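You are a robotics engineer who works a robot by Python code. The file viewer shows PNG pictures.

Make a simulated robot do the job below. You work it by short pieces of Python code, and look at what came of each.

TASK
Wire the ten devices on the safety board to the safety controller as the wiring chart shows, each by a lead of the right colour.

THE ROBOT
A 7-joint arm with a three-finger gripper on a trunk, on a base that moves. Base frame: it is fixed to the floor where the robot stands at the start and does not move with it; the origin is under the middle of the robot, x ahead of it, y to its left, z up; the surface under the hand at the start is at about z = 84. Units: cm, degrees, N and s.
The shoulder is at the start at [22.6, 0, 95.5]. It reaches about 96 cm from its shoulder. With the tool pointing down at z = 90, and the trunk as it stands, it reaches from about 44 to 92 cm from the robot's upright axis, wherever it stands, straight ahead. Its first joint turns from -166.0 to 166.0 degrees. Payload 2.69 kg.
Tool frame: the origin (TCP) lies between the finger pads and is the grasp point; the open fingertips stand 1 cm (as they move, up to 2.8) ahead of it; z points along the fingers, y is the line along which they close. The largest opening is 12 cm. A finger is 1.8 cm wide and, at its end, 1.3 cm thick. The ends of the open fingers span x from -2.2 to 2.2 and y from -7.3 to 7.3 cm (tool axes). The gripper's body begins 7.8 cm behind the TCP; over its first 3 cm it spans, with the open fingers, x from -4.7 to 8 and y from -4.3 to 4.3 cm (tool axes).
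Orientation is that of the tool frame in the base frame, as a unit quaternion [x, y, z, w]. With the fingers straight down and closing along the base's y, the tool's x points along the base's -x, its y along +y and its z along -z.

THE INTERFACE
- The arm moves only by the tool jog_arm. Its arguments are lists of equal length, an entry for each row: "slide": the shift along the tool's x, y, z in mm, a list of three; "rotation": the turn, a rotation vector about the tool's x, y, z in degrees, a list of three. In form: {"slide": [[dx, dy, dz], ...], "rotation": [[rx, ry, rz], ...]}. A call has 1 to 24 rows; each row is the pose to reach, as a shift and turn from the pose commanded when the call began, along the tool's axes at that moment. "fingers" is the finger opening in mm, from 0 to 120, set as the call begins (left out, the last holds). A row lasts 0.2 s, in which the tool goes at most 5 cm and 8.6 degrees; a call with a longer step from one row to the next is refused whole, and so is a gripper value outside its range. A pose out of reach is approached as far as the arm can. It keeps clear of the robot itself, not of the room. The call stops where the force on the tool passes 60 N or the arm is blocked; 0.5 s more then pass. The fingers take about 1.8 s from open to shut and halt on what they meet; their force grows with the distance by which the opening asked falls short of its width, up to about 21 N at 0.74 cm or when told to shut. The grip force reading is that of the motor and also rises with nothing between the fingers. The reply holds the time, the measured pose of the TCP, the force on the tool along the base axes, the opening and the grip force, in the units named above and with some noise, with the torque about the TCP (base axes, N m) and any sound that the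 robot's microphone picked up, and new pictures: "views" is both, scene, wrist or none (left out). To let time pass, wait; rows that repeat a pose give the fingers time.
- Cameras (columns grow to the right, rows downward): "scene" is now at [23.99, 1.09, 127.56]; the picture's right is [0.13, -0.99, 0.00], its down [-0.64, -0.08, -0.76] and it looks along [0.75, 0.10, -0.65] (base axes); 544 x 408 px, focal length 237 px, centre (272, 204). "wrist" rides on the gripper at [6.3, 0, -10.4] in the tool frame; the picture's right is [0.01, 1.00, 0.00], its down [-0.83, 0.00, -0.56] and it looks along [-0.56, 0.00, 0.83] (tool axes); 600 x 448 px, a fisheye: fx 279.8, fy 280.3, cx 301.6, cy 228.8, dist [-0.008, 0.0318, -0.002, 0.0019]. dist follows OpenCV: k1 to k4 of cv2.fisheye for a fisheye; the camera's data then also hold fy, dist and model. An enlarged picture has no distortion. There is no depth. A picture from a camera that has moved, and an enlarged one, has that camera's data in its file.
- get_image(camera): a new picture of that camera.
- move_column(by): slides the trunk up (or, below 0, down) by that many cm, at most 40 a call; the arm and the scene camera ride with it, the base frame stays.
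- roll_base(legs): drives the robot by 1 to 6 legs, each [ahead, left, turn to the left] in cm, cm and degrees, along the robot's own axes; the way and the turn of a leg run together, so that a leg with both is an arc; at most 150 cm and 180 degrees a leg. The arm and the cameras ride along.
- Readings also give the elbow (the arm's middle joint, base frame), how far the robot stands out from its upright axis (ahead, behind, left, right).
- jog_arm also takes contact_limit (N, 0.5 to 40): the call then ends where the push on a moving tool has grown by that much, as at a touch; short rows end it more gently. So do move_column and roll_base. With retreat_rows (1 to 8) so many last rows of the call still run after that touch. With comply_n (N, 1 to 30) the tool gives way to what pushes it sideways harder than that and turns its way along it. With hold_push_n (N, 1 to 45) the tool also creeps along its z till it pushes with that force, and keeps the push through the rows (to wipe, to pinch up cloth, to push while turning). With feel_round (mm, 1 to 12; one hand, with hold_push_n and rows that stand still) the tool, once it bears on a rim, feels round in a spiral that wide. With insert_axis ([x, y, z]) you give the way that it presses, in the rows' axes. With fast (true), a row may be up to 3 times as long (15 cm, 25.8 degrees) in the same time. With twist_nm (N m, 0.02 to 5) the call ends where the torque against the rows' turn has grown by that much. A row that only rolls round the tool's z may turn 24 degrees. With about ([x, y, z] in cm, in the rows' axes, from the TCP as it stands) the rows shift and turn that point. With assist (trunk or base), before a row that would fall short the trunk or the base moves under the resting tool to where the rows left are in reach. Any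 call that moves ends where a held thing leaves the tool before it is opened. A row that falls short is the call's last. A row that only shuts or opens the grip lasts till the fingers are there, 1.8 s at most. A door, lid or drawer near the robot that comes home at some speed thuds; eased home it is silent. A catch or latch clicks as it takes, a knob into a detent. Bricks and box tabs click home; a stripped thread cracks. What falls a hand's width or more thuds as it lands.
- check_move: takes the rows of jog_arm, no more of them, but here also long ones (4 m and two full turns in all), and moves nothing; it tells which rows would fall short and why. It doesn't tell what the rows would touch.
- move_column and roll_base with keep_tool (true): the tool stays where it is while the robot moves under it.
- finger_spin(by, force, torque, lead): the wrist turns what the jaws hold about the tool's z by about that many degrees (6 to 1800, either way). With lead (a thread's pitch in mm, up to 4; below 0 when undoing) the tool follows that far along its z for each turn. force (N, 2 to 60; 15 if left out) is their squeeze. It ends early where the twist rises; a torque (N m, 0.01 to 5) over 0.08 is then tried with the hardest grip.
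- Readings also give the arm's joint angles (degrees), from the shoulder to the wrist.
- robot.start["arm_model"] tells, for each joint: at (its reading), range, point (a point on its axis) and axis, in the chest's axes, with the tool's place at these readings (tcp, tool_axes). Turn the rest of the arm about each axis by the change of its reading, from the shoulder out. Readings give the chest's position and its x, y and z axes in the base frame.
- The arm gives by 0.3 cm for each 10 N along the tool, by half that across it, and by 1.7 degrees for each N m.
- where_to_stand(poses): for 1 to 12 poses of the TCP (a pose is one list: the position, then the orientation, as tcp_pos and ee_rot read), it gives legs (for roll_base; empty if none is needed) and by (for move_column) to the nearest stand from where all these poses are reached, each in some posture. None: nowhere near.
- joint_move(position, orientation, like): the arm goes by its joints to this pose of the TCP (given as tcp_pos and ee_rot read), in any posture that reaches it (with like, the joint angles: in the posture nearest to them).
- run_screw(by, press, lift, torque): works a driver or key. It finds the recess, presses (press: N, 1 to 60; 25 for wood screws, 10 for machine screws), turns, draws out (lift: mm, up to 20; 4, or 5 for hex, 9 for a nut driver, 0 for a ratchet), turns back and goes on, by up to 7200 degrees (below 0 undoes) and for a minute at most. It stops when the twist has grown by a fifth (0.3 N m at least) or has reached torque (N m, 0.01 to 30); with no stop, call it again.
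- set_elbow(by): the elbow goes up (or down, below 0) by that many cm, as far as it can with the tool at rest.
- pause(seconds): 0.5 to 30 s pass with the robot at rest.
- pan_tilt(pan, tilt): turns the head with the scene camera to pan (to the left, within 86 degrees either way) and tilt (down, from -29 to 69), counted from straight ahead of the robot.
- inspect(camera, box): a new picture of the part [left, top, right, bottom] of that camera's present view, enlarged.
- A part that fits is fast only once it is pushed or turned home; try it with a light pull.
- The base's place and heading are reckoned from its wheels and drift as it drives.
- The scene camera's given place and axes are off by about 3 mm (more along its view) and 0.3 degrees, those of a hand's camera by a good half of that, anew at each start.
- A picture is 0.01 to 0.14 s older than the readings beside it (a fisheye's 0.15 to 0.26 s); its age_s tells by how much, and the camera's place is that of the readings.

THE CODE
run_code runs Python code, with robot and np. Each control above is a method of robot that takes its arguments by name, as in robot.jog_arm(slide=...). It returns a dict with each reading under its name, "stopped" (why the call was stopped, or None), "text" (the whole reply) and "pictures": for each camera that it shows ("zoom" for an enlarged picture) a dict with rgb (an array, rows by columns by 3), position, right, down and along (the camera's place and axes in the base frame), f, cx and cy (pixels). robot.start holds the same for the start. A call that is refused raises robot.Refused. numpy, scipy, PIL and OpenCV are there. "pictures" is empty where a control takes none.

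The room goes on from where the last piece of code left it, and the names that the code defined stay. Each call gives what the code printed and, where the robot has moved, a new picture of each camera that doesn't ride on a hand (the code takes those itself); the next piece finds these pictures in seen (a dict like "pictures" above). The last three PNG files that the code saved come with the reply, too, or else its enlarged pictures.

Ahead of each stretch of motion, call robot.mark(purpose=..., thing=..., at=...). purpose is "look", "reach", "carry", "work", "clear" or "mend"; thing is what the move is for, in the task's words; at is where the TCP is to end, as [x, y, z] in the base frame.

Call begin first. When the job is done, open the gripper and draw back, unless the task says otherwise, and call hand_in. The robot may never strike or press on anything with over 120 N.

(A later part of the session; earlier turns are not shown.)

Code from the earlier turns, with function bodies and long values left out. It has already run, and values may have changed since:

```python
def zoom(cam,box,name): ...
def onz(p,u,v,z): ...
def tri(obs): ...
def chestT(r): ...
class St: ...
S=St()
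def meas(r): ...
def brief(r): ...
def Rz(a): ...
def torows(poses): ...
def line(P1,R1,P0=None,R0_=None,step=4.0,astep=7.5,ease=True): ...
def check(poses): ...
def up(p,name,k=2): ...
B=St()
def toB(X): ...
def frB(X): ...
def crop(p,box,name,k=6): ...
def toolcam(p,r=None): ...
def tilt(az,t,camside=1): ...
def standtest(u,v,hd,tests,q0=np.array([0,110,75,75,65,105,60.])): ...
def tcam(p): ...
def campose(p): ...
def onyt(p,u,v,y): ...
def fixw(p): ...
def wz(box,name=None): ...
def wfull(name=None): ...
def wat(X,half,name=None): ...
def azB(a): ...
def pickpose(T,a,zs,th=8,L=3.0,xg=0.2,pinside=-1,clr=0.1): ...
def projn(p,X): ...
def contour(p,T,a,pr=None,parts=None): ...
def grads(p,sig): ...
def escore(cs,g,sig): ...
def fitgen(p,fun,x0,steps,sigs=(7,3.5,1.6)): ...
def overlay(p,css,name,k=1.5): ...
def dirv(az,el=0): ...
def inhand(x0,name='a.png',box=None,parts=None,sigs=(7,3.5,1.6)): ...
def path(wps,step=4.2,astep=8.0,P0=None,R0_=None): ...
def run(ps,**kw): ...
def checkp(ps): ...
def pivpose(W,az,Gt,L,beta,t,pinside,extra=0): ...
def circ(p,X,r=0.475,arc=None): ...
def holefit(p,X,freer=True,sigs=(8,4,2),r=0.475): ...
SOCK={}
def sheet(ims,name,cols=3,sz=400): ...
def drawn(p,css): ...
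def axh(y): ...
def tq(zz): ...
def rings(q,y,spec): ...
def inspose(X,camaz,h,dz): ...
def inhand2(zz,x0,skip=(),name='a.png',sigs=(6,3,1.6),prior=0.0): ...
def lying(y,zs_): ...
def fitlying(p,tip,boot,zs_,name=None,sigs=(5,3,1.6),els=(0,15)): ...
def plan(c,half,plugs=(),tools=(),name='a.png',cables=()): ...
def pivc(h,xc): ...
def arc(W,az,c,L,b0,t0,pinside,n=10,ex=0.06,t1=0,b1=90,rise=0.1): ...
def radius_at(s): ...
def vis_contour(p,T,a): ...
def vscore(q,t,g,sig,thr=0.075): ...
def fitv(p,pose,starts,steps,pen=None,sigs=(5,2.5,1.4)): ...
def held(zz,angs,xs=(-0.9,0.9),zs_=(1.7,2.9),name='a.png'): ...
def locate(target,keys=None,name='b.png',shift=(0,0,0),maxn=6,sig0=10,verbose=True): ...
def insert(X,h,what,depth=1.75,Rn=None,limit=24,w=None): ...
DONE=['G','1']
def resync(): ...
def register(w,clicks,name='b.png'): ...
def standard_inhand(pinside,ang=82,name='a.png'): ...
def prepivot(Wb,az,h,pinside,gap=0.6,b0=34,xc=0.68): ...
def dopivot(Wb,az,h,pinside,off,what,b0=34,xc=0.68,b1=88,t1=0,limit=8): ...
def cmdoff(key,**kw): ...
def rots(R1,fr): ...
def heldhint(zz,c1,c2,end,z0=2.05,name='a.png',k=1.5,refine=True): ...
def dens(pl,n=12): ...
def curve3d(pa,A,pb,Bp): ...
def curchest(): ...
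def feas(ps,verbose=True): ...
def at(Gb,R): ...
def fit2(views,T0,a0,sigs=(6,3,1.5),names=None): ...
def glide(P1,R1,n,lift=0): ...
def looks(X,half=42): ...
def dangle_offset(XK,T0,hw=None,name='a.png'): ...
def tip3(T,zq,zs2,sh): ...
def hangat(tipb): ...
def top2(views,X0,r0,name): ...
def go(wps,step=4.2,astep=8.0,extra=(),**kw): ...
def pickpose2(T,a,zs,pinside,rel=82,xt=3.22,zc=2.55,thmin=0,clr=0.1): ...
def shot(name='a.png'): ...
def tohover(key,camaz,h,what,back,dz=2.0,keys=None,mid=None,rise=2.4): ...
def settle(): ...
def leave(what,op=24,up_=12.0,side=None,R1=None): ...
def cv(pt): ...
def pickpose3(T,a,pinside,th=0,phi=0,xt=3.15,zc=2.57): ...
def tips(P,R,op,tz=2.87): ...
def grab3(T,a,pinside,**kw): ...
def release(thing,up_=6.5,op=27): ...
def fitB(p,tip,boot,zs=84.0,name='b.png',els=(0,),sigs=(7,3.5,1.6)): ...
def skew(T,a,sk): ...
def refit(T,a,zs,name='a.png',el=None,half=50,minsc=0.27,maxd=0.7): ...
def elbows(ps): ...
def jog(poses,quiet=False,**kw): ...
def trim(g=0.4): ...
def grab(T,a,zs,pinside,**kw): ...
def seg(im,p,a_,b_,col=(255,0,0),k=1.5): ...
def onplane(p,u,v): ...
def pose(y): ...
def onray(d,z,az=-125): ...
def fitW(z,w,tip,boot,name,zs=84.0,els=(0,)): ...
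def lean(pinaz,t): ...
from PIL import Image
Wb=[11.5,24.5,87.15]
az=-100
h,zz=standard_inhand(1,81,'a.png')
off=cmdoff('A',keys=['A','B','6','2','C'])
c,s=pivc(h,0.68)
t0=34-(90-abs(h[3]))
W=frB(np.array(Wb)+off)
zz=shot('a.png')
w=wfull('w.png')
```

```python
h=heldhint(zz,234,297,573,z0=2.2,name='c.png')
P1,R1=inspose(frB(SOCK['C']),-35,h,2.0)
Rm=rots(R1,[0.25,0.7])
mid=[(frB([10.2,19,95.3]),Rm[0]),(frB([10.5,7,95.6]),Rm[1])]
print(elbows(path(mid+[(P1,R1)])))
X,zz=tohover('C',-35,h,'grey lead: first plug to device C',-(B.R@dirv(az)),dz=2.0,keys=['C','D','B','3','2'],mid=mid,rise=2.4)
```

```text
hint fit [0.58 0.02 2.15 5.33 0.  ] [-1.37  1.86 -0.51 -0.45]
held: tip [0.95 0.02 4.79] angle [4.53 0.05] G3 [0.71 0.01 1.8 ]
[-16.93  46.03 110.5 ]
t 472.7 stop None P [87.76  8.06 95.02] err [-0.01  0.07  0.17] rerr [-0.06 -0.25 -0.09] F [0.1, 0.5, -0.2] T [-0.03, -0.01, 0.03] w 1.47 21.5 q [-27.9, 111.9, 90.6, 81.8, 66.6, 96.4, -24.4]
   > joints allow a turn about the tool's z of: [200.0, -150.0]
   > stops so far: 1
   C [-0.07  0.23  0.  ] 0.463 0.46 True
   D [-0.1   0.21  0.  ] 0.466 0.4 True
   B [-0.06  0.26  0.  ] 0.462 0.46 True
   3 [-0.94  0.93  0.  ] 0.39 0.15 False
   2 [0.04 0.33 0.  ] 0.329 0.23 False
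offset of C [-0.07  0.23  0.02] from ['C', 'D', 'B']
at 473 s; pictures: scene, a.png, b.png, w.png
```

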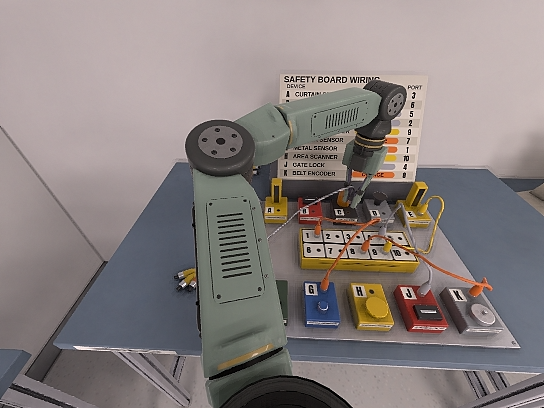

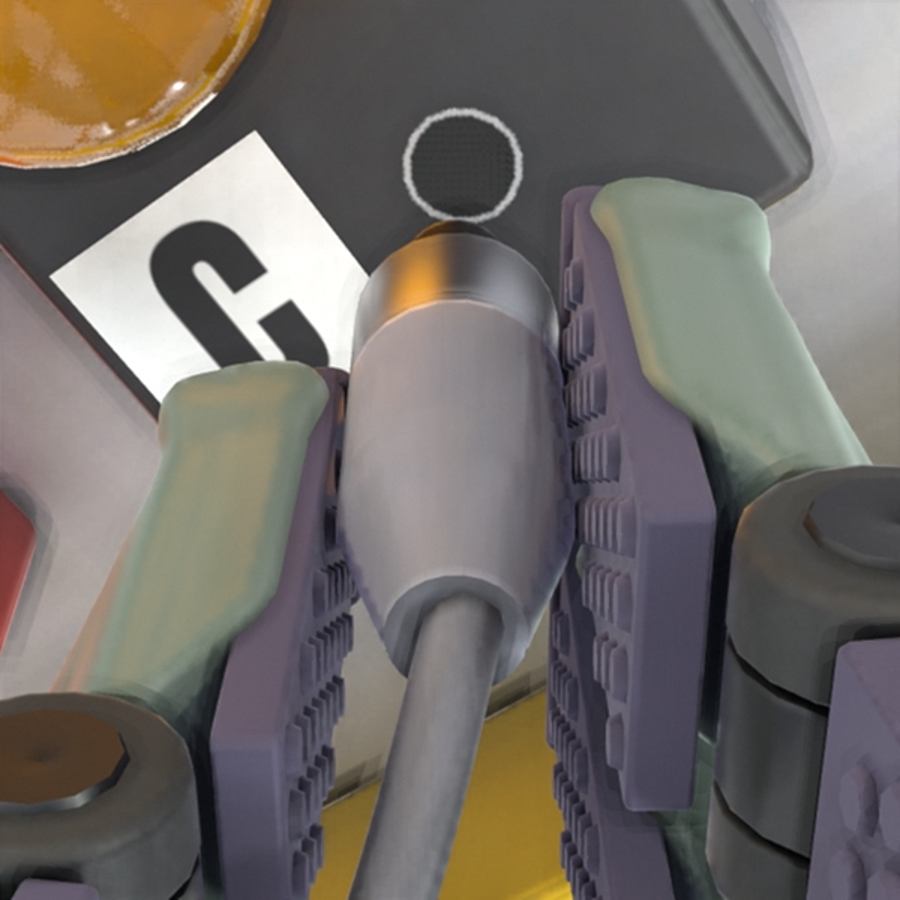

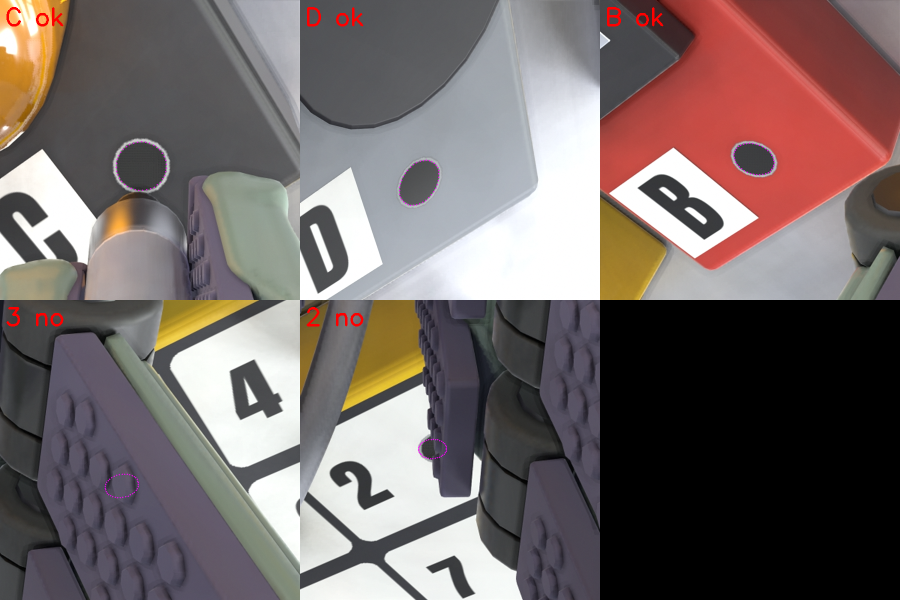

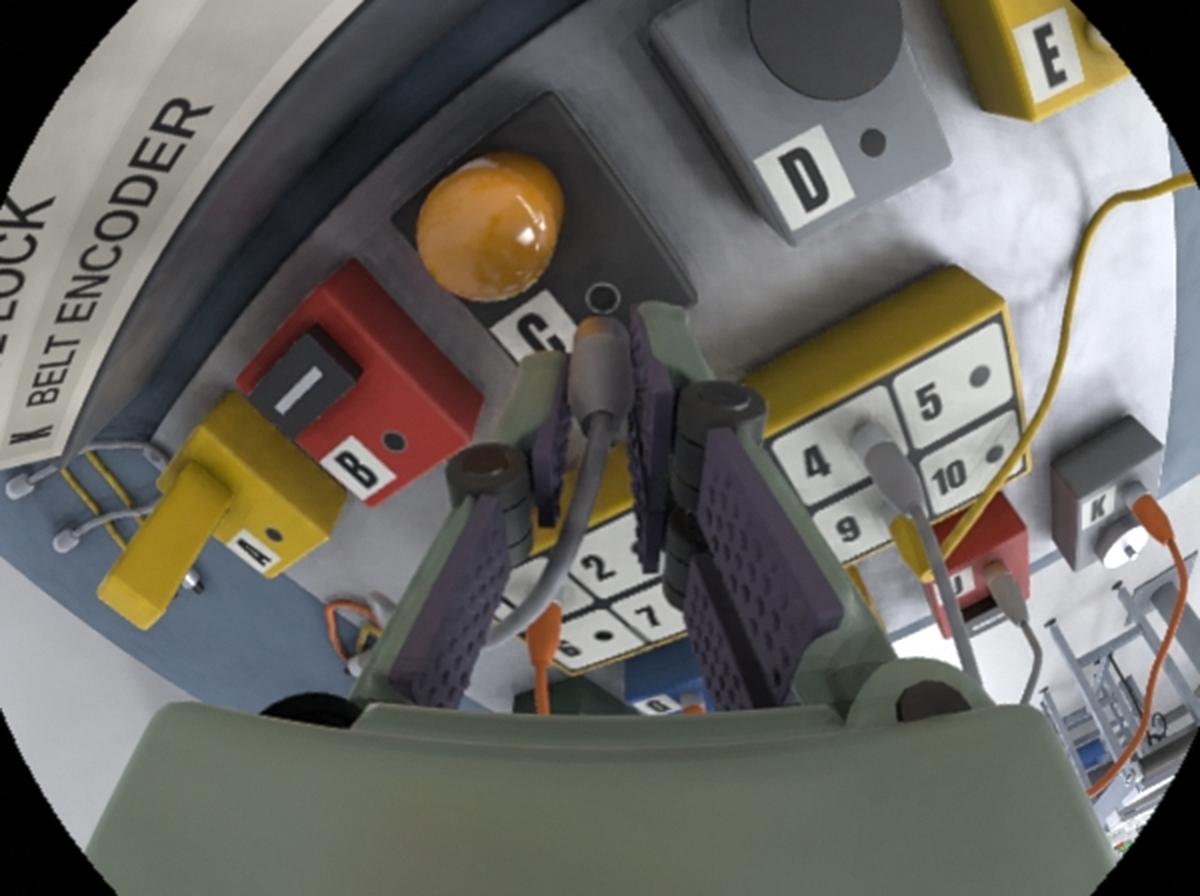

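```python
hA=heldhint(zz,233,299,575,z0=2.15,name='a.png',refine=False)
hB=heldhint(zz,233,299,575,z0=1.9,name='b.png',refine=True)
w=wfull()
for hh in (hA,hB): print(B.R.T@(X-(w['P']+w['R']@hh[:3])))
```

```text
hint fit [0.58 0.02 2.12 5.51 0.  ] [-0.68  0.93 -0.25 -0.23]
held: tip [0.87 0.02 5.11] angle [5.51 0.  ] G3 [0.58 0.02 2.12]
hint fit [0.69 0.02 1.88 4.74 0.  ] [-0.46  0.62 -0.17 -0.16]
held: tip [ 0.99 -0.    4.69] angle [ 4.32 -0.14] G3 [0.76 0.01 1.7 ]
[-0.01 -0.02 -1.93]
[-0.15  0.04 -2.33]
at 473 s; pictures: a.png, b.png
```

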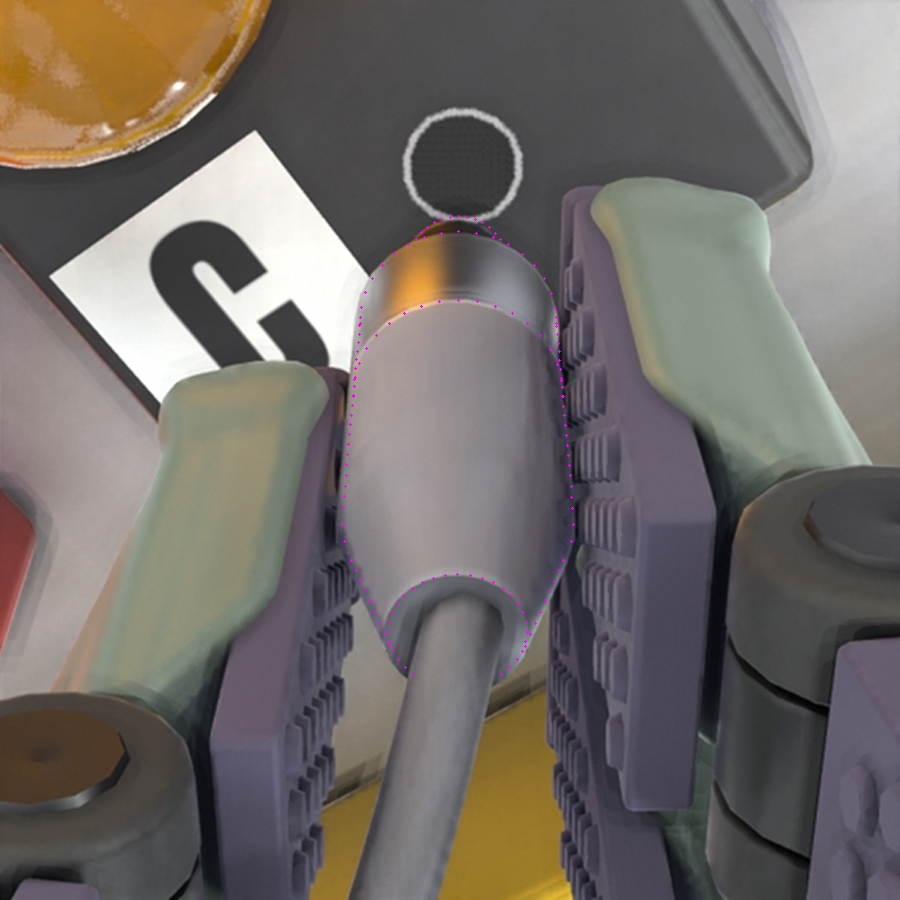

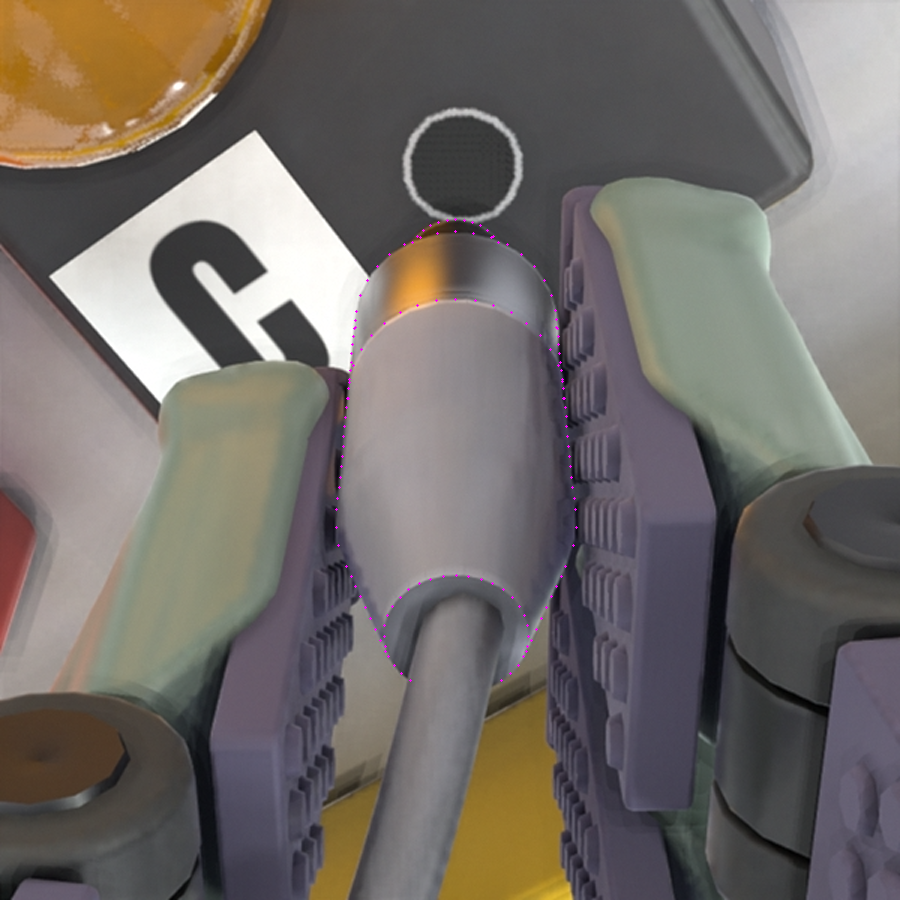

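```python
h=0.3*hA+0.7*hB
r,snap=insert(X,h,'grey lead: plug into device C',Rn=inspose(X,-35,h,0)[1],depth=2.0,limit=28)
settle();zz=shot('a.png')
```

```text
hole minus tip [-0.11  0.02 -2.21]
t 476.1 stop None P [87.61  8.1  91.31] err [-0.08  0.07  0.67] rerr [-0.06 -0.46  0.01] F [1.6, 3.0, 15.4] T [0.09, -0.13, 0.0] w 1.47 20.8 q [-28.3, 109.2, 92.7, 84.3, 68.8, 93.3, -25.5]
   > joints allow a turn about the tool's z of: [200.0, -150.0]
   > heard: snap
   > stops so far: 1
depth 1.33 SNAP
at 477 s; pictures: scene, a.png
```

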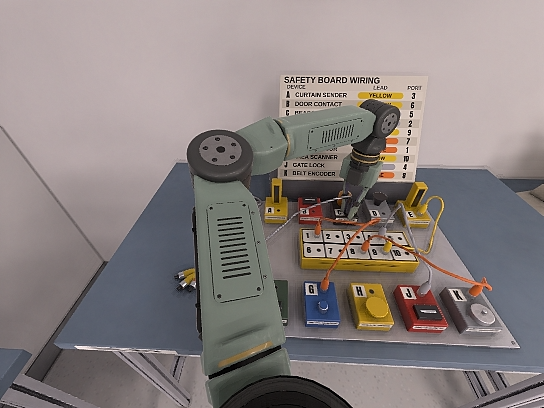

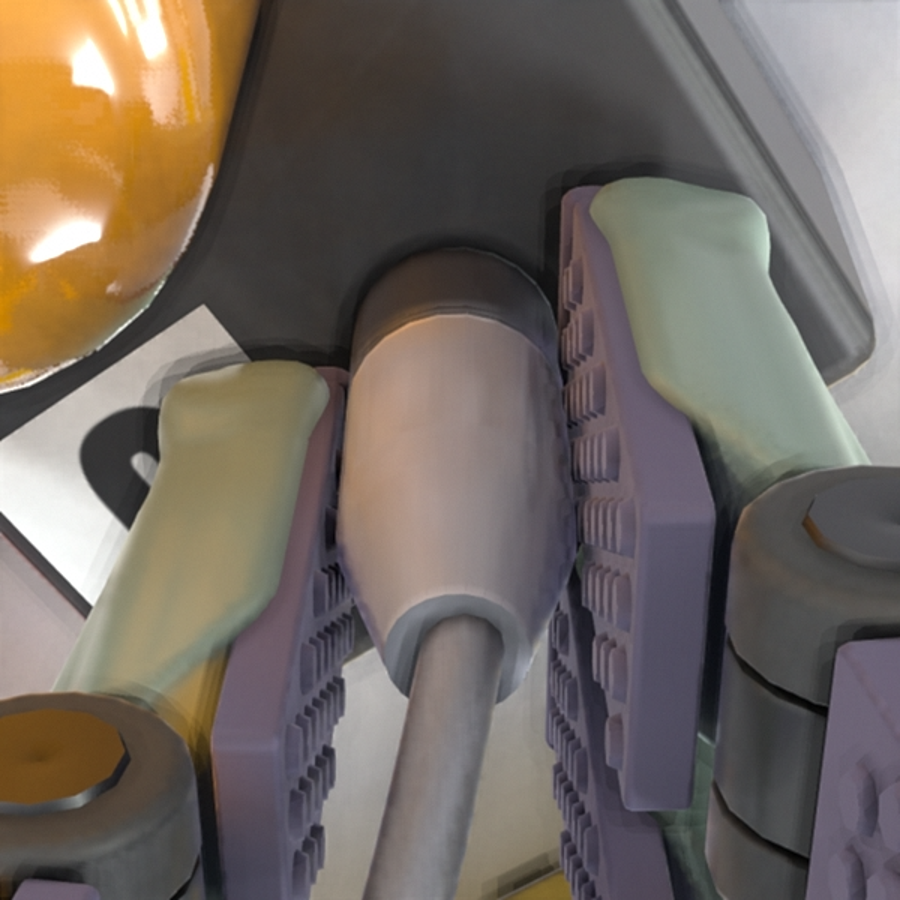

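```python
DONE.append('C')
release('grey lead at device C',11,23)
P0=S.P.copy()
Rv=tilt(-45,0,1)
r=jog(path([(P0+[0,0,3.5],S.R),(P0+[0,0,10.5],Rv)],step=3.0),contact_limit=5)
settle();w=wfull('w.png')
```

```text
t 482.1 stop None P [ 87.5    8.05 101.77] err [-0.19  0.02 -0.08] rerr [ 0.    0.   -0.19] F [0.3, -1.1, 0.1] T [-0.01, -0.02, 0.01] w 2.33 0.1 q [-29.7, 115.7, 84.4, 80.5, 65.4, 99.1, -14.0]
   > joints allow a turn about the tool's z of: [190.0, -160.0]
   > stops so far: 1
at 483 s; pictures: scene, w.png
```

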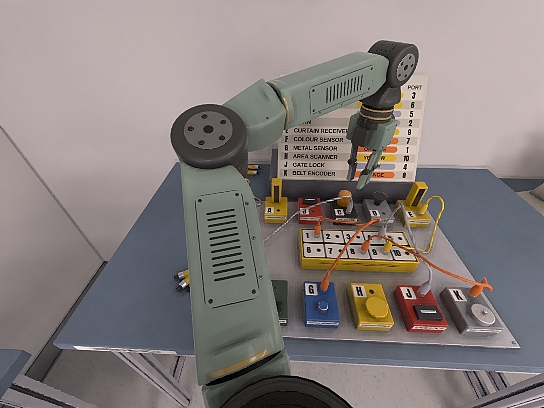

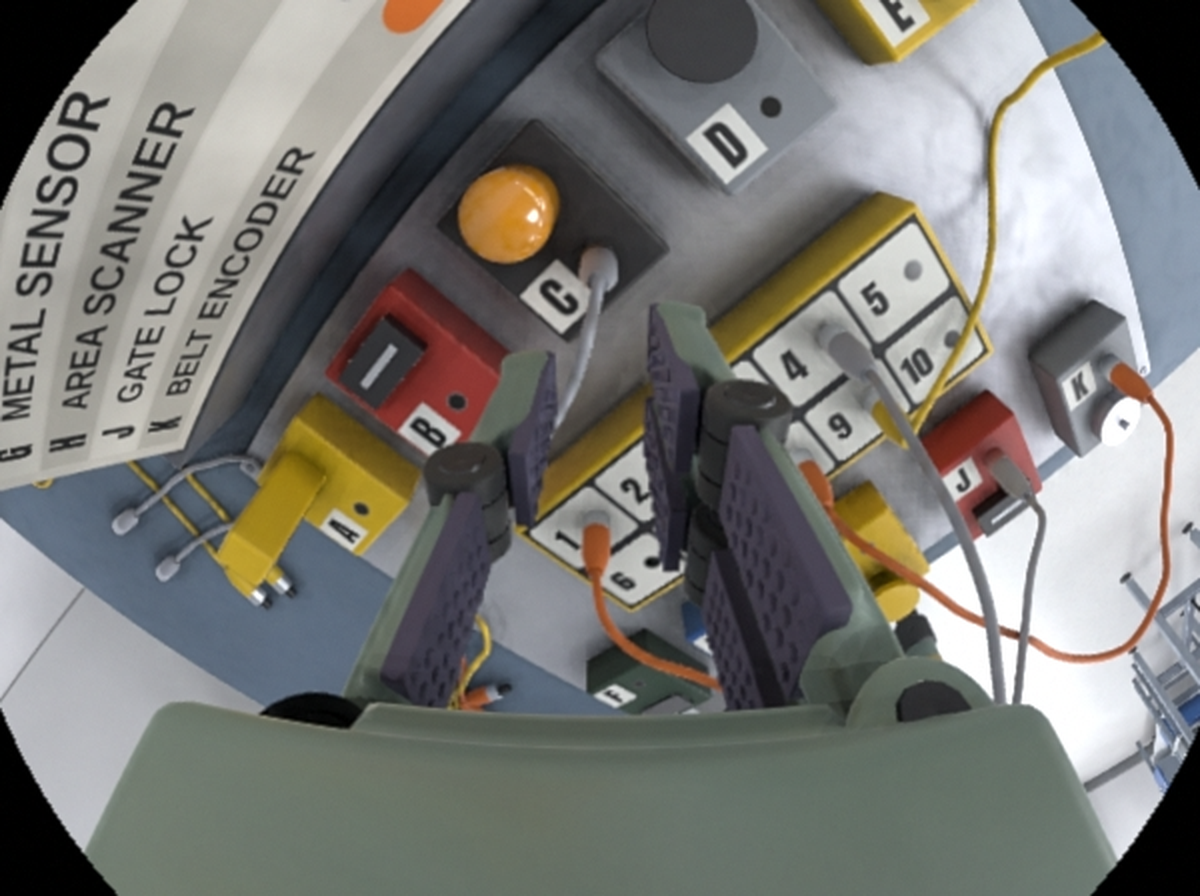

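```python
trim()
P1=frB([5.5,29,100.5]);R1=tilt(-35,0,1)
robot.mark(purpose='reach',thing='grey lead: second plug',at=P1.tolist())
r=go([(frB([9.5,14,102.5]),tilt(-40,0,1)),(P1,R1)])
settle();w=wfull('w.png');za=wat(frB([-3,35,85]),75,'a.png');sz=zoom('scene',[160,215,280,305],'b.png')
```

```text
t 484.5 stop None P [ 86.35  37.15 100.68] err [-0.15  0.25  0.18] rerr [0.04 0.11 0.06] F [-1.0, -1.0, 0.4] T [0.0, -0.02, -0.03] w 2.33 0.1 q [-72.3, 111.7, 74.5, 100.6, 65.4, 100.2, -3.8]
   > joints allow a turn about the tool's z of: [180.0, -40.0]
   > stops so far: 1
at 485 s; pictures: scene, w.png, a.png, b.png
```

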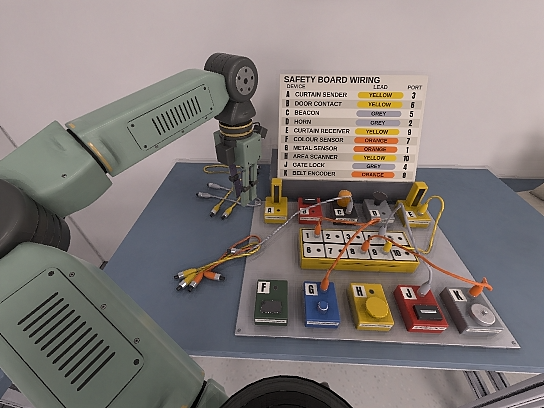

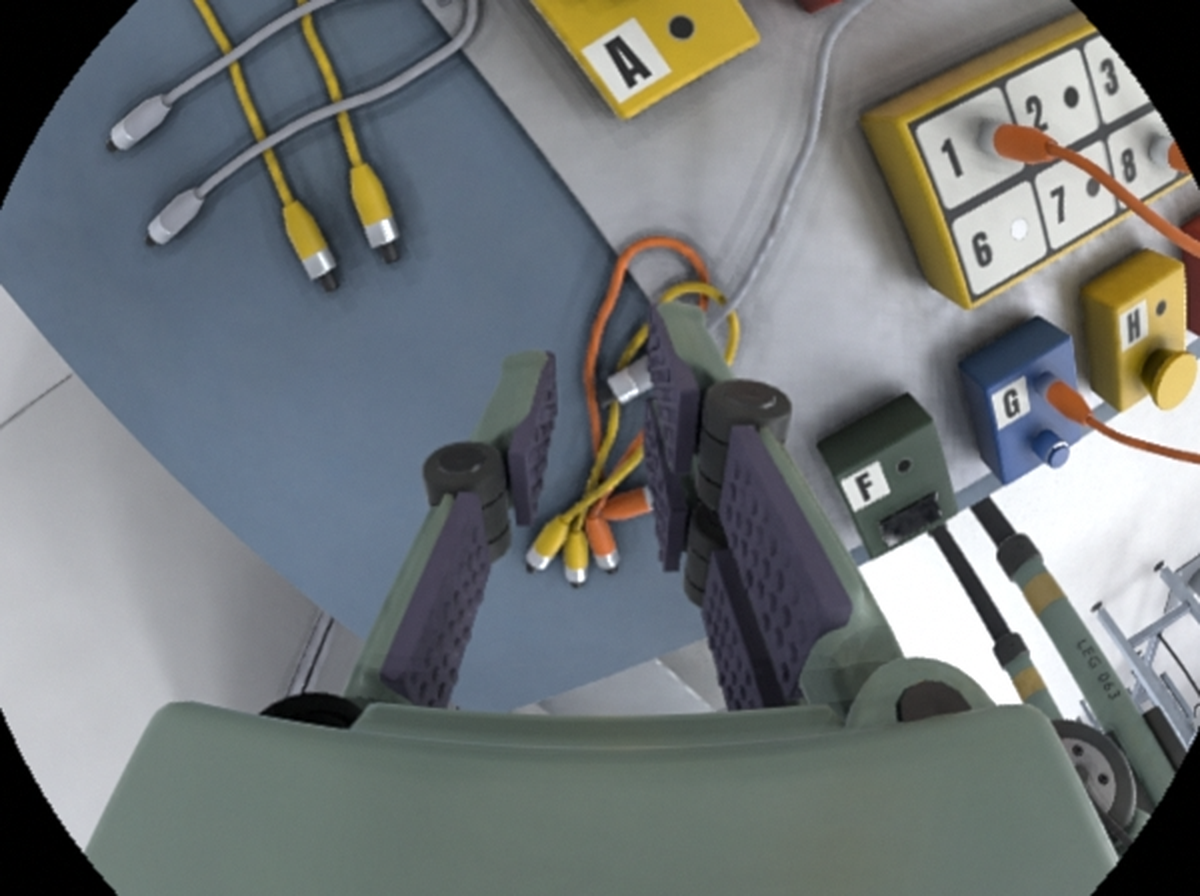

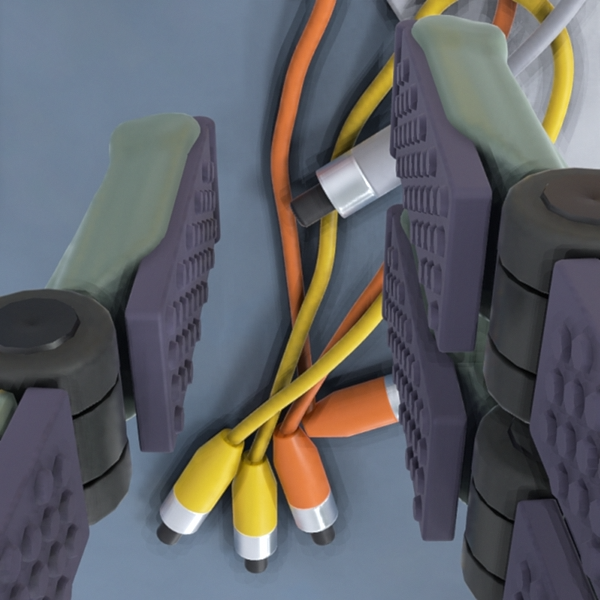

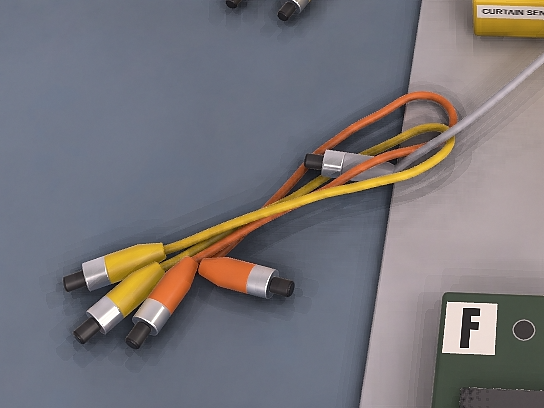

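```python
sz=zoom('scene',[215,228,271,270],'a.png');zb=wz([280,105,390,215],'b.png')
Image.fromarray(sz['rgb']).resize((1088,816),Image.BICUBIC).save('a.png')
```

```text
at 485 s; pictures: b.png, a.png
```

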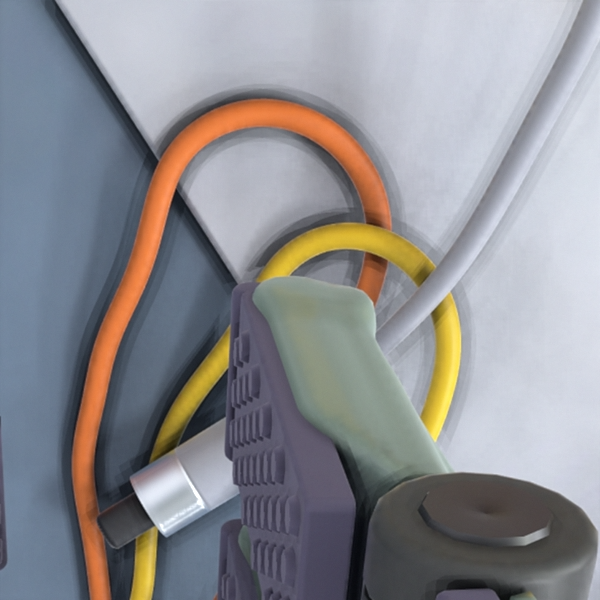

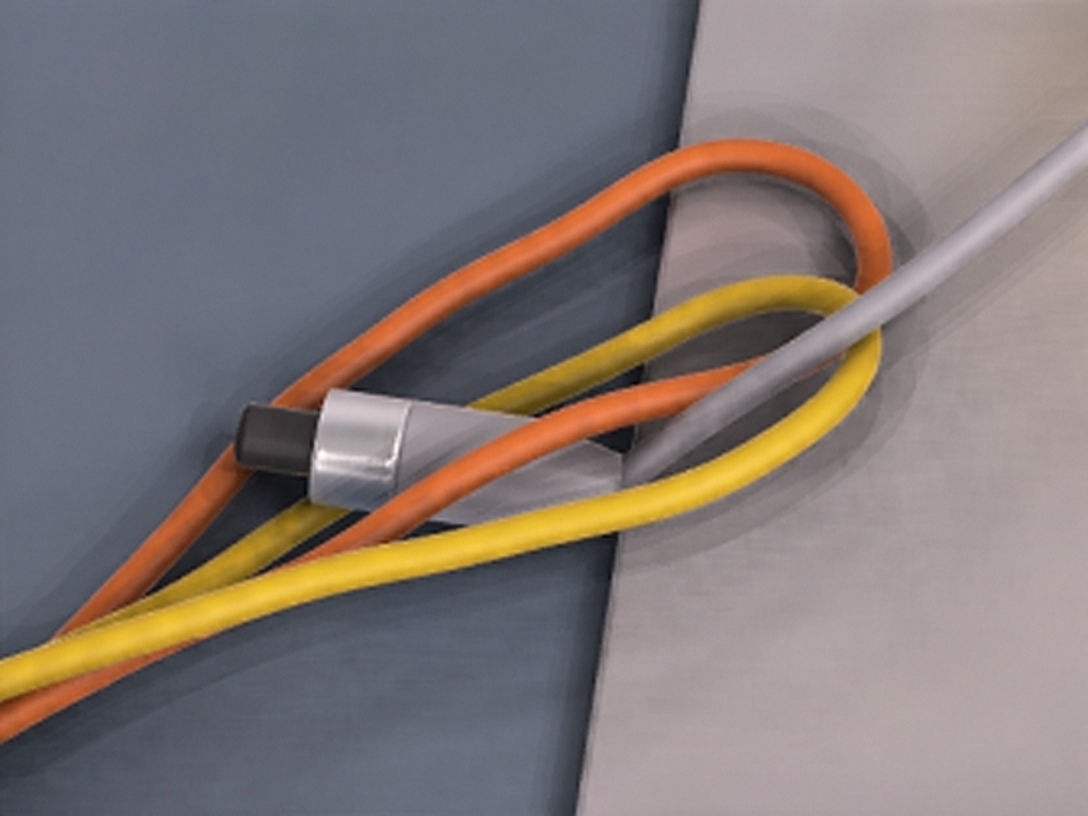

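```python
za=wat(frB([-3,35,85]),75,'a.png');sz=zoom('scene',[160,215,280,305],'b.png')
for nm,pts in dict(O2=[(285,200),(298,300),(308,370),(308,420)],Y2=[(328,250),(305,320),(280,390),(258,455)],O1=[(380,275),(345,330),(320,370),(290,430)],Y1=[(380,312),(328,362),(280,402),(237,435)]).items():
    print(nm,[toB(onz(za,*q,84.4 if nm[1]=='2' else 85.0))[:2].round(1).tolist() for q in pts])
print('grey tip',toB(tri([(za,298,213),(sz,305,160)])[0]),'ring end',toB(tri([(za,365,180),(sz,345,165)])[0]))
for nm,a_,b_ in [('Y1 tip',(166,537),(66,285)),('Y1 boot',(235,437),(163,250)),('Y2 tip',(256,568),(82,335)),('Y2 boot',(256,458),(162,270)),('O1 tip',(324,538),(135,342)),('O1 boot',(289,433),(192,262)),('O2 boot',(305,425),(200,267))]:
    X_,e_=tri([(za,*a_),(sz,*b_)]);print(nm,toB(X_),e_)
print('O2 tip',toB(onz(sz,293,289,84.75)))
c_=curve3d(za,[(380,312),(328,362),(280,402)],sz,[(165,249),(220,226),(280,207),(340,191),(400,177)])
```

```text
O2 [[-0.3, 33.6], [-3.2, 35.2], [-5.5, 36.4], [-7.2, 37.6]]
Y2 [[-2.3, 33.5], [-3.9, 35.4], [-5.7, 37.6], [-7.5, 39.8]]
O1 [[-3.5, 32.6], [-4.6, 34.4], [-5.4, 35.9], [-6.8, 38.0]]
Y1 [[-4.6, 33.2], [-5.2, 35.5], [-5.7, 37.6], [-6.0, 39.5]]
grey tip [-0.35 33.28 85.44] ring end [-0.55 31.1  85.4 ]
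Y1 tip [-8.4  44.39 84.8 ] [0.03, 0.03]
Y1 boot [-6.16 39.85 84.81] [0.13, 0.13]
Y2 tip [-11.24  42.56  84.99] [0.01, 0.01]
Y2 boot [-7.29 39.71 84.75] [0.0, 0.0]
O1 tip [-11.45  39.84  84.9 ] [0.0, 0.0]
O1 boot [-6.89 38.15 84.96] [0.04, 0.04]
O2 boot [-7.06 37.68 84.76] [0.08, 0.08]
O2 tip [-8.13 32.62 84.75]
(380, 312) [300. 202.] [-3.82 32.85 86.31] 0.03
(328, 362) [255. 215.] [-4.6  35.14 86.06] 0.08
(280, 402) [215. 228.] [-5.23 37.24 85.7 ] 0.05
at 485 s; pictures: a.png, b.png
```

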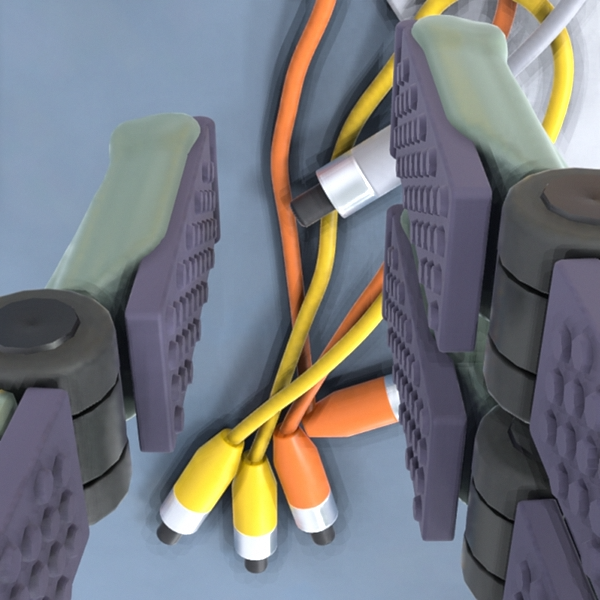

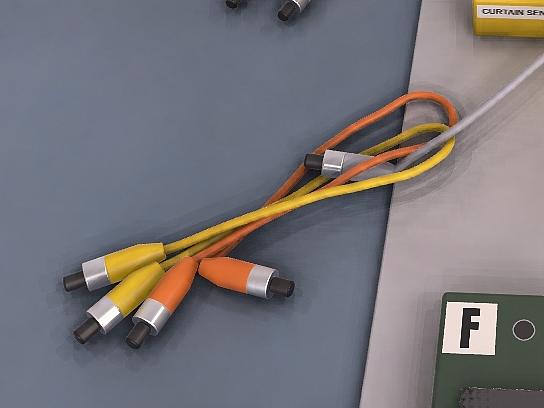

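```python
Rn_=tilt(-50,0,1);Pn=frB([-3.4,34.2,84.12+2.87])
STR=[[(1,32),(-0.3,33.6),(-3.2,35.2),(-5.5,36.4),(-7.06,37.7)],[(-0.6,31.7),(-2.3,33.5),(-3.9,35.4),(-5.7,37.6),(-7.3,39.7)],[(-0.6,30.2),(-3.0,32.4),(-4.3,34.3),(-5.3,35.9),(-6.9,38.15)],[(-2.6,30),(-3.82,32.85),(-4.6,35.14),(-5.23,37.24),(-6.16,39.85)]]
def pl(t,b):
    T=frB(t);a=T-frB(b);return T,a/np.linalg.norm(a)
PL=[pl([-0.35,33.28,85.4],[-0.55,31.1,85.4]),pl([-8.13,32.62,84.75],[-7.06,37.68,84.75]),pl([-11.45,39.84,84.8],[-6.89,38.15,84.8]),pl([-11.24,42.56,84.8],[-7.29,39.71,84.8]),pl([-8.4,44.39,84.8],[-6.16,39.85,84.8])]
plan([-4,35],10,plugs=PL,tools=[(Pn,Rn_,3.5)],cables=STR,name='c.png')
trim()
robot.mark(purpose='mend',thing='tangled yellow and orange leads: take them at the neck',at=Pn.tolist())
r=go([(Pn+[0,0,3.6],Rn_)],extra=[(Pn,Rn_),(frB([-4.4,46.2,89]),Rn_)],fingers=35)
settle();w=wfull('w.png');zb=wz([220,120,380,280],'b.png')
```

```text
t 486.5 stop None P [78.8  43.57 90.46] err [ 0.12 -0.04 -0.13] rerr [ 0.2  -0.12  0.09] F [-0.6, 0.0, -0.2] T [0.01, 0.01, 0.04] w 3.5 0.0 q [-89.5, 100.9, 77.1, 121.6, 74.1, 95.1, 10.8]
   > joints allow a turn about the tool's z of: [160.0, -90.0]
   > stops so far: 1
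at 487 s; pictures: scene, c.png, w.png, b.png
```

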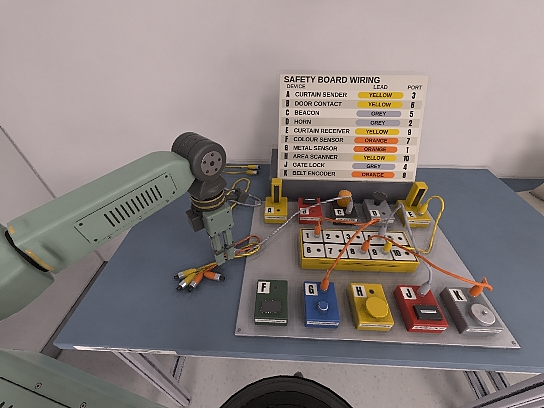

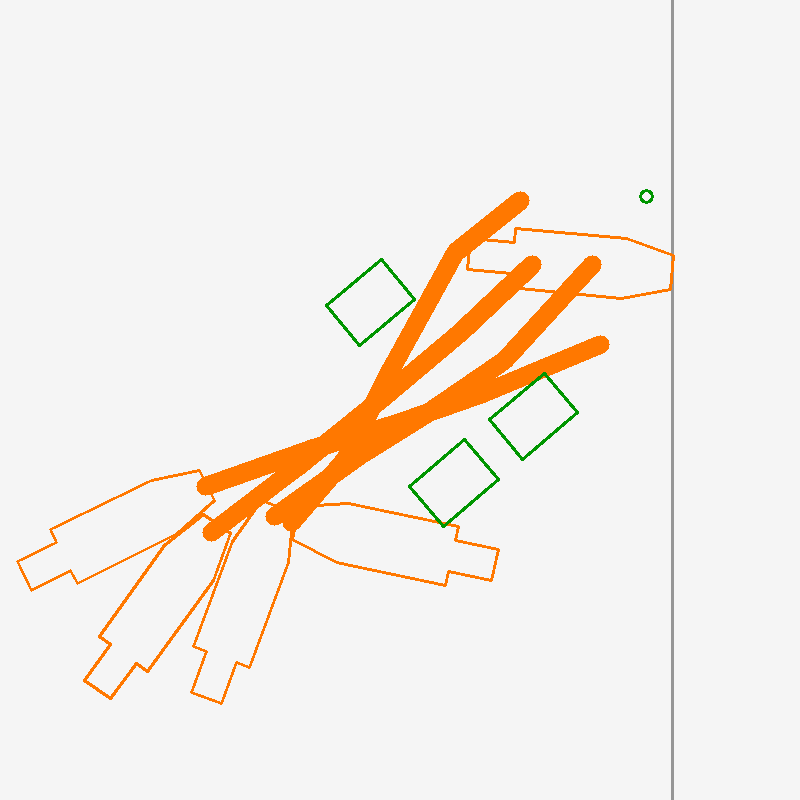

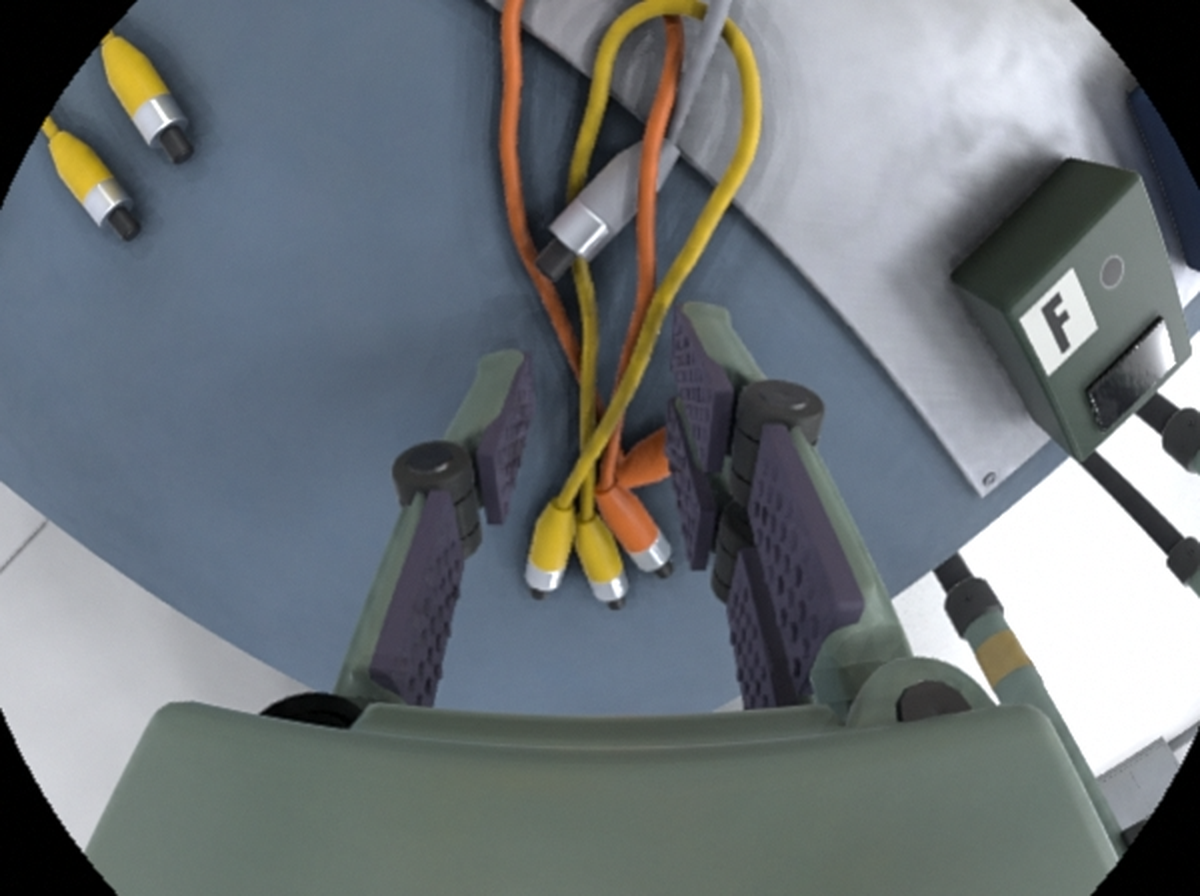

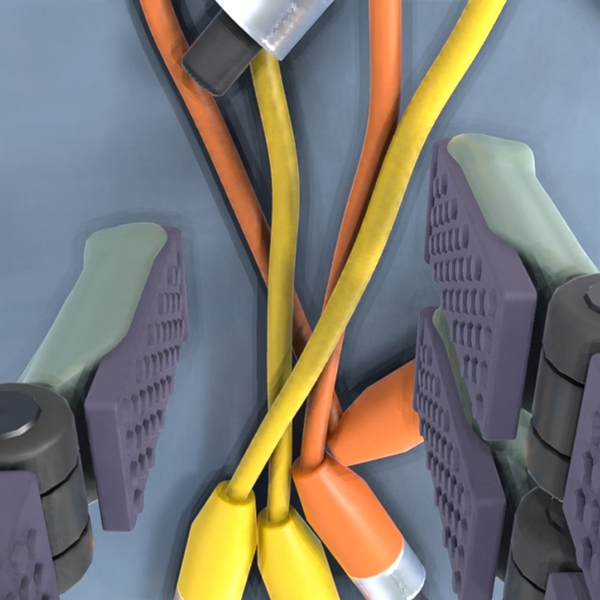

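```python
for nm,pts,z_ in [('Y1',[(700,245),(665,295),(640,355),(610,420)],86.25),('O2',[(520,235),(545,290),(570,345)],84.25),('Y2',[(582,270),(590,340),(587,420)],84.5),('O1',[(645,260),(635,330),(620,400)],85.4)]:
    print(nm,[(Rn_.T@(onz(w,q[0]/2,q[1]/2,z_)-Pn-(w['P']-S.P)))[:2].round(2).tolist() for q in pts])
print(w['P']-S.P)
```

```text
Y1 [[3.46, 2.55], [2.03, 1.69], [0.25, 1.07], [-1.88, 0.25]]
O2 [[3.3, -2.44], [1.55, -1.75], [-0.28, -1.02]]
Y2 [[2.25, -0.61], [-0.01, -0.38], [-2.89, -0.49]]
O1 [[2.79, 1.18], [0.68, 0.96], [-1.65, 0.57]]
[ 0.25 -0.01 -0.11]
at 487 s; pictures: none, as the robot has not moved
```

```python
e=meas(S.last)[0]-S.P
Pg=Pn+Rn_@[-0.15,0.05,0]-0.6*e
r=jog([(Pg+[0,0,2.4],Rn_),(Pg+[0,0,1.4],Rn_),(Pg+[0,0,0.6],Rn_),(Pg,Rn_)],contact_limit=4)
if not r['stopped']:
    r=jog([(Pg,Rn_)],fingers=4)
settle();w=wfull('w.png');zb=wz([230,110,370,250],'b.png')
```

```text
t 488.9 stop None P [78.55 43.64 86.96] err [ 0.05 -0.11 -0.1 ] rerr [ 0.04 -0.16  0.09] F [0.2, 0.3, 0.2] T [0.03, -0.02, 0.02] w 3.5 0.0 q [-90.1, 98.6, 81.0, 123.6, 77.9, 92.7, 10.3]
   > joints allow a turn about the tool's z of: [160.0, -130.0]
   > stops so far: 1
t 490.0 stop None P [78.55 43.64 86.96] err [ 0.05 -0.11 -0.1 ] rerr [ 0.04 -0.16  0.09] F [0.1, -0.1, 0.5] T [0.0, -0.06, 0.02] w 0.47 16.9 q [-90.2, 98.6, 81.0, 123.7, 78.0, 92.6, 10.3]
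   > mean force: [0.09, 0.15, -0.07]
   > joints allow a turn about the tool's z of: [160.0, -130.0]
   > stops so far: 1
at 491 s; pictures: scene, w.png, b.png
```

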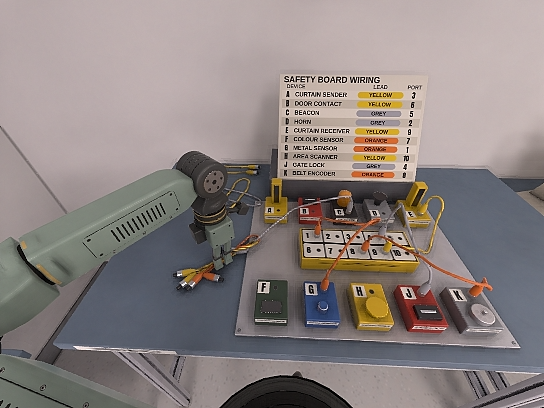

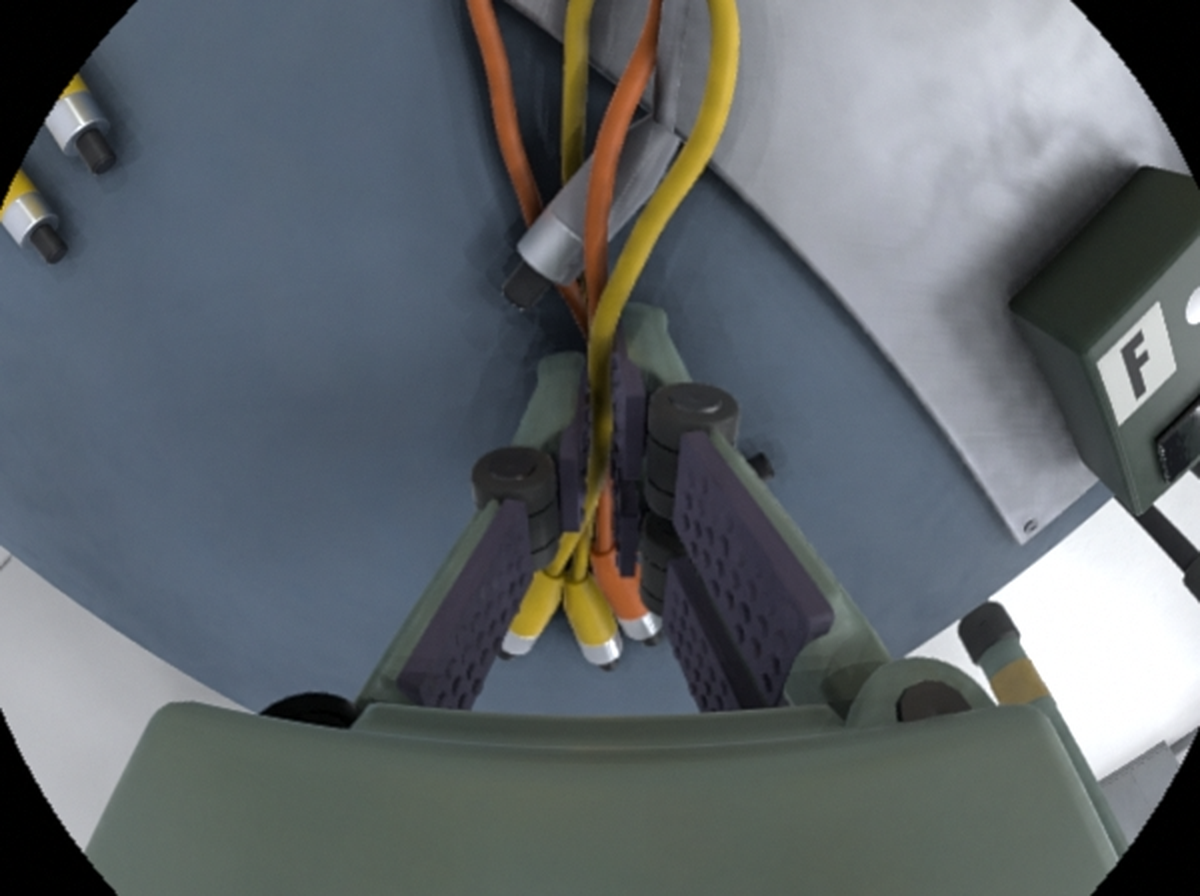

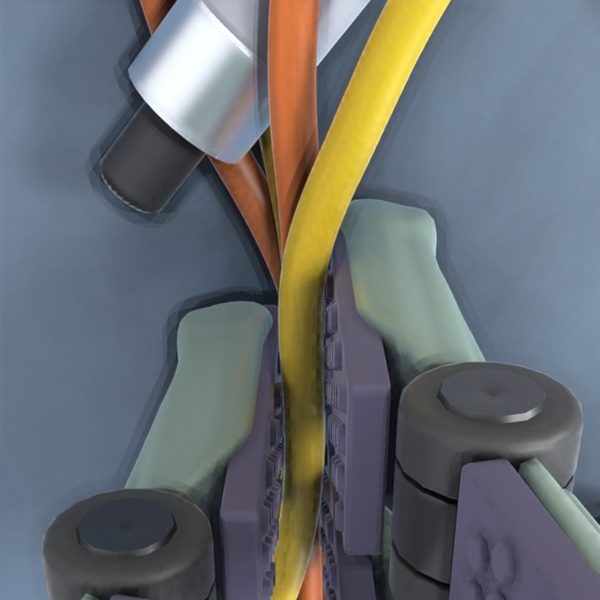

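```python
P0=S.P.copy();d=B.R@dirv(92)
robot.mark(purpose='mend',thing='tangled yellow and orange leads: draw them off the grey plug',at=(P0+9*d+[0,0,0.8]).tolist())
r=jog([(P0+s*d+[0,0,min(0.8,0.6*s)],S.R) for s in (0.7,2,3.5,5,6.5,8,9)],contact_limit=3.0)
settle();w=wfull('w.png');sz=zoom('scene',[150,205,290,310],'b.png')
```

```text
t 494.9 stop None P [79.73 52.67 87.64] err [-0.08  0.02 -0.22] rerr [0.   0.   0.09] F [-0.5, 0.0, -0.1] T [-0.01, 0.03, 0.01] w 0.57 4.3 q [-97.3, 97.6, 80.8, 115.7, 79.1, 94.8, 25.4]
   > joints allow a turn about the tool's z of: [140.0, -160.0]
   > stops so far: 1
at 496 s; pictures: scene, w.png, b.png
```

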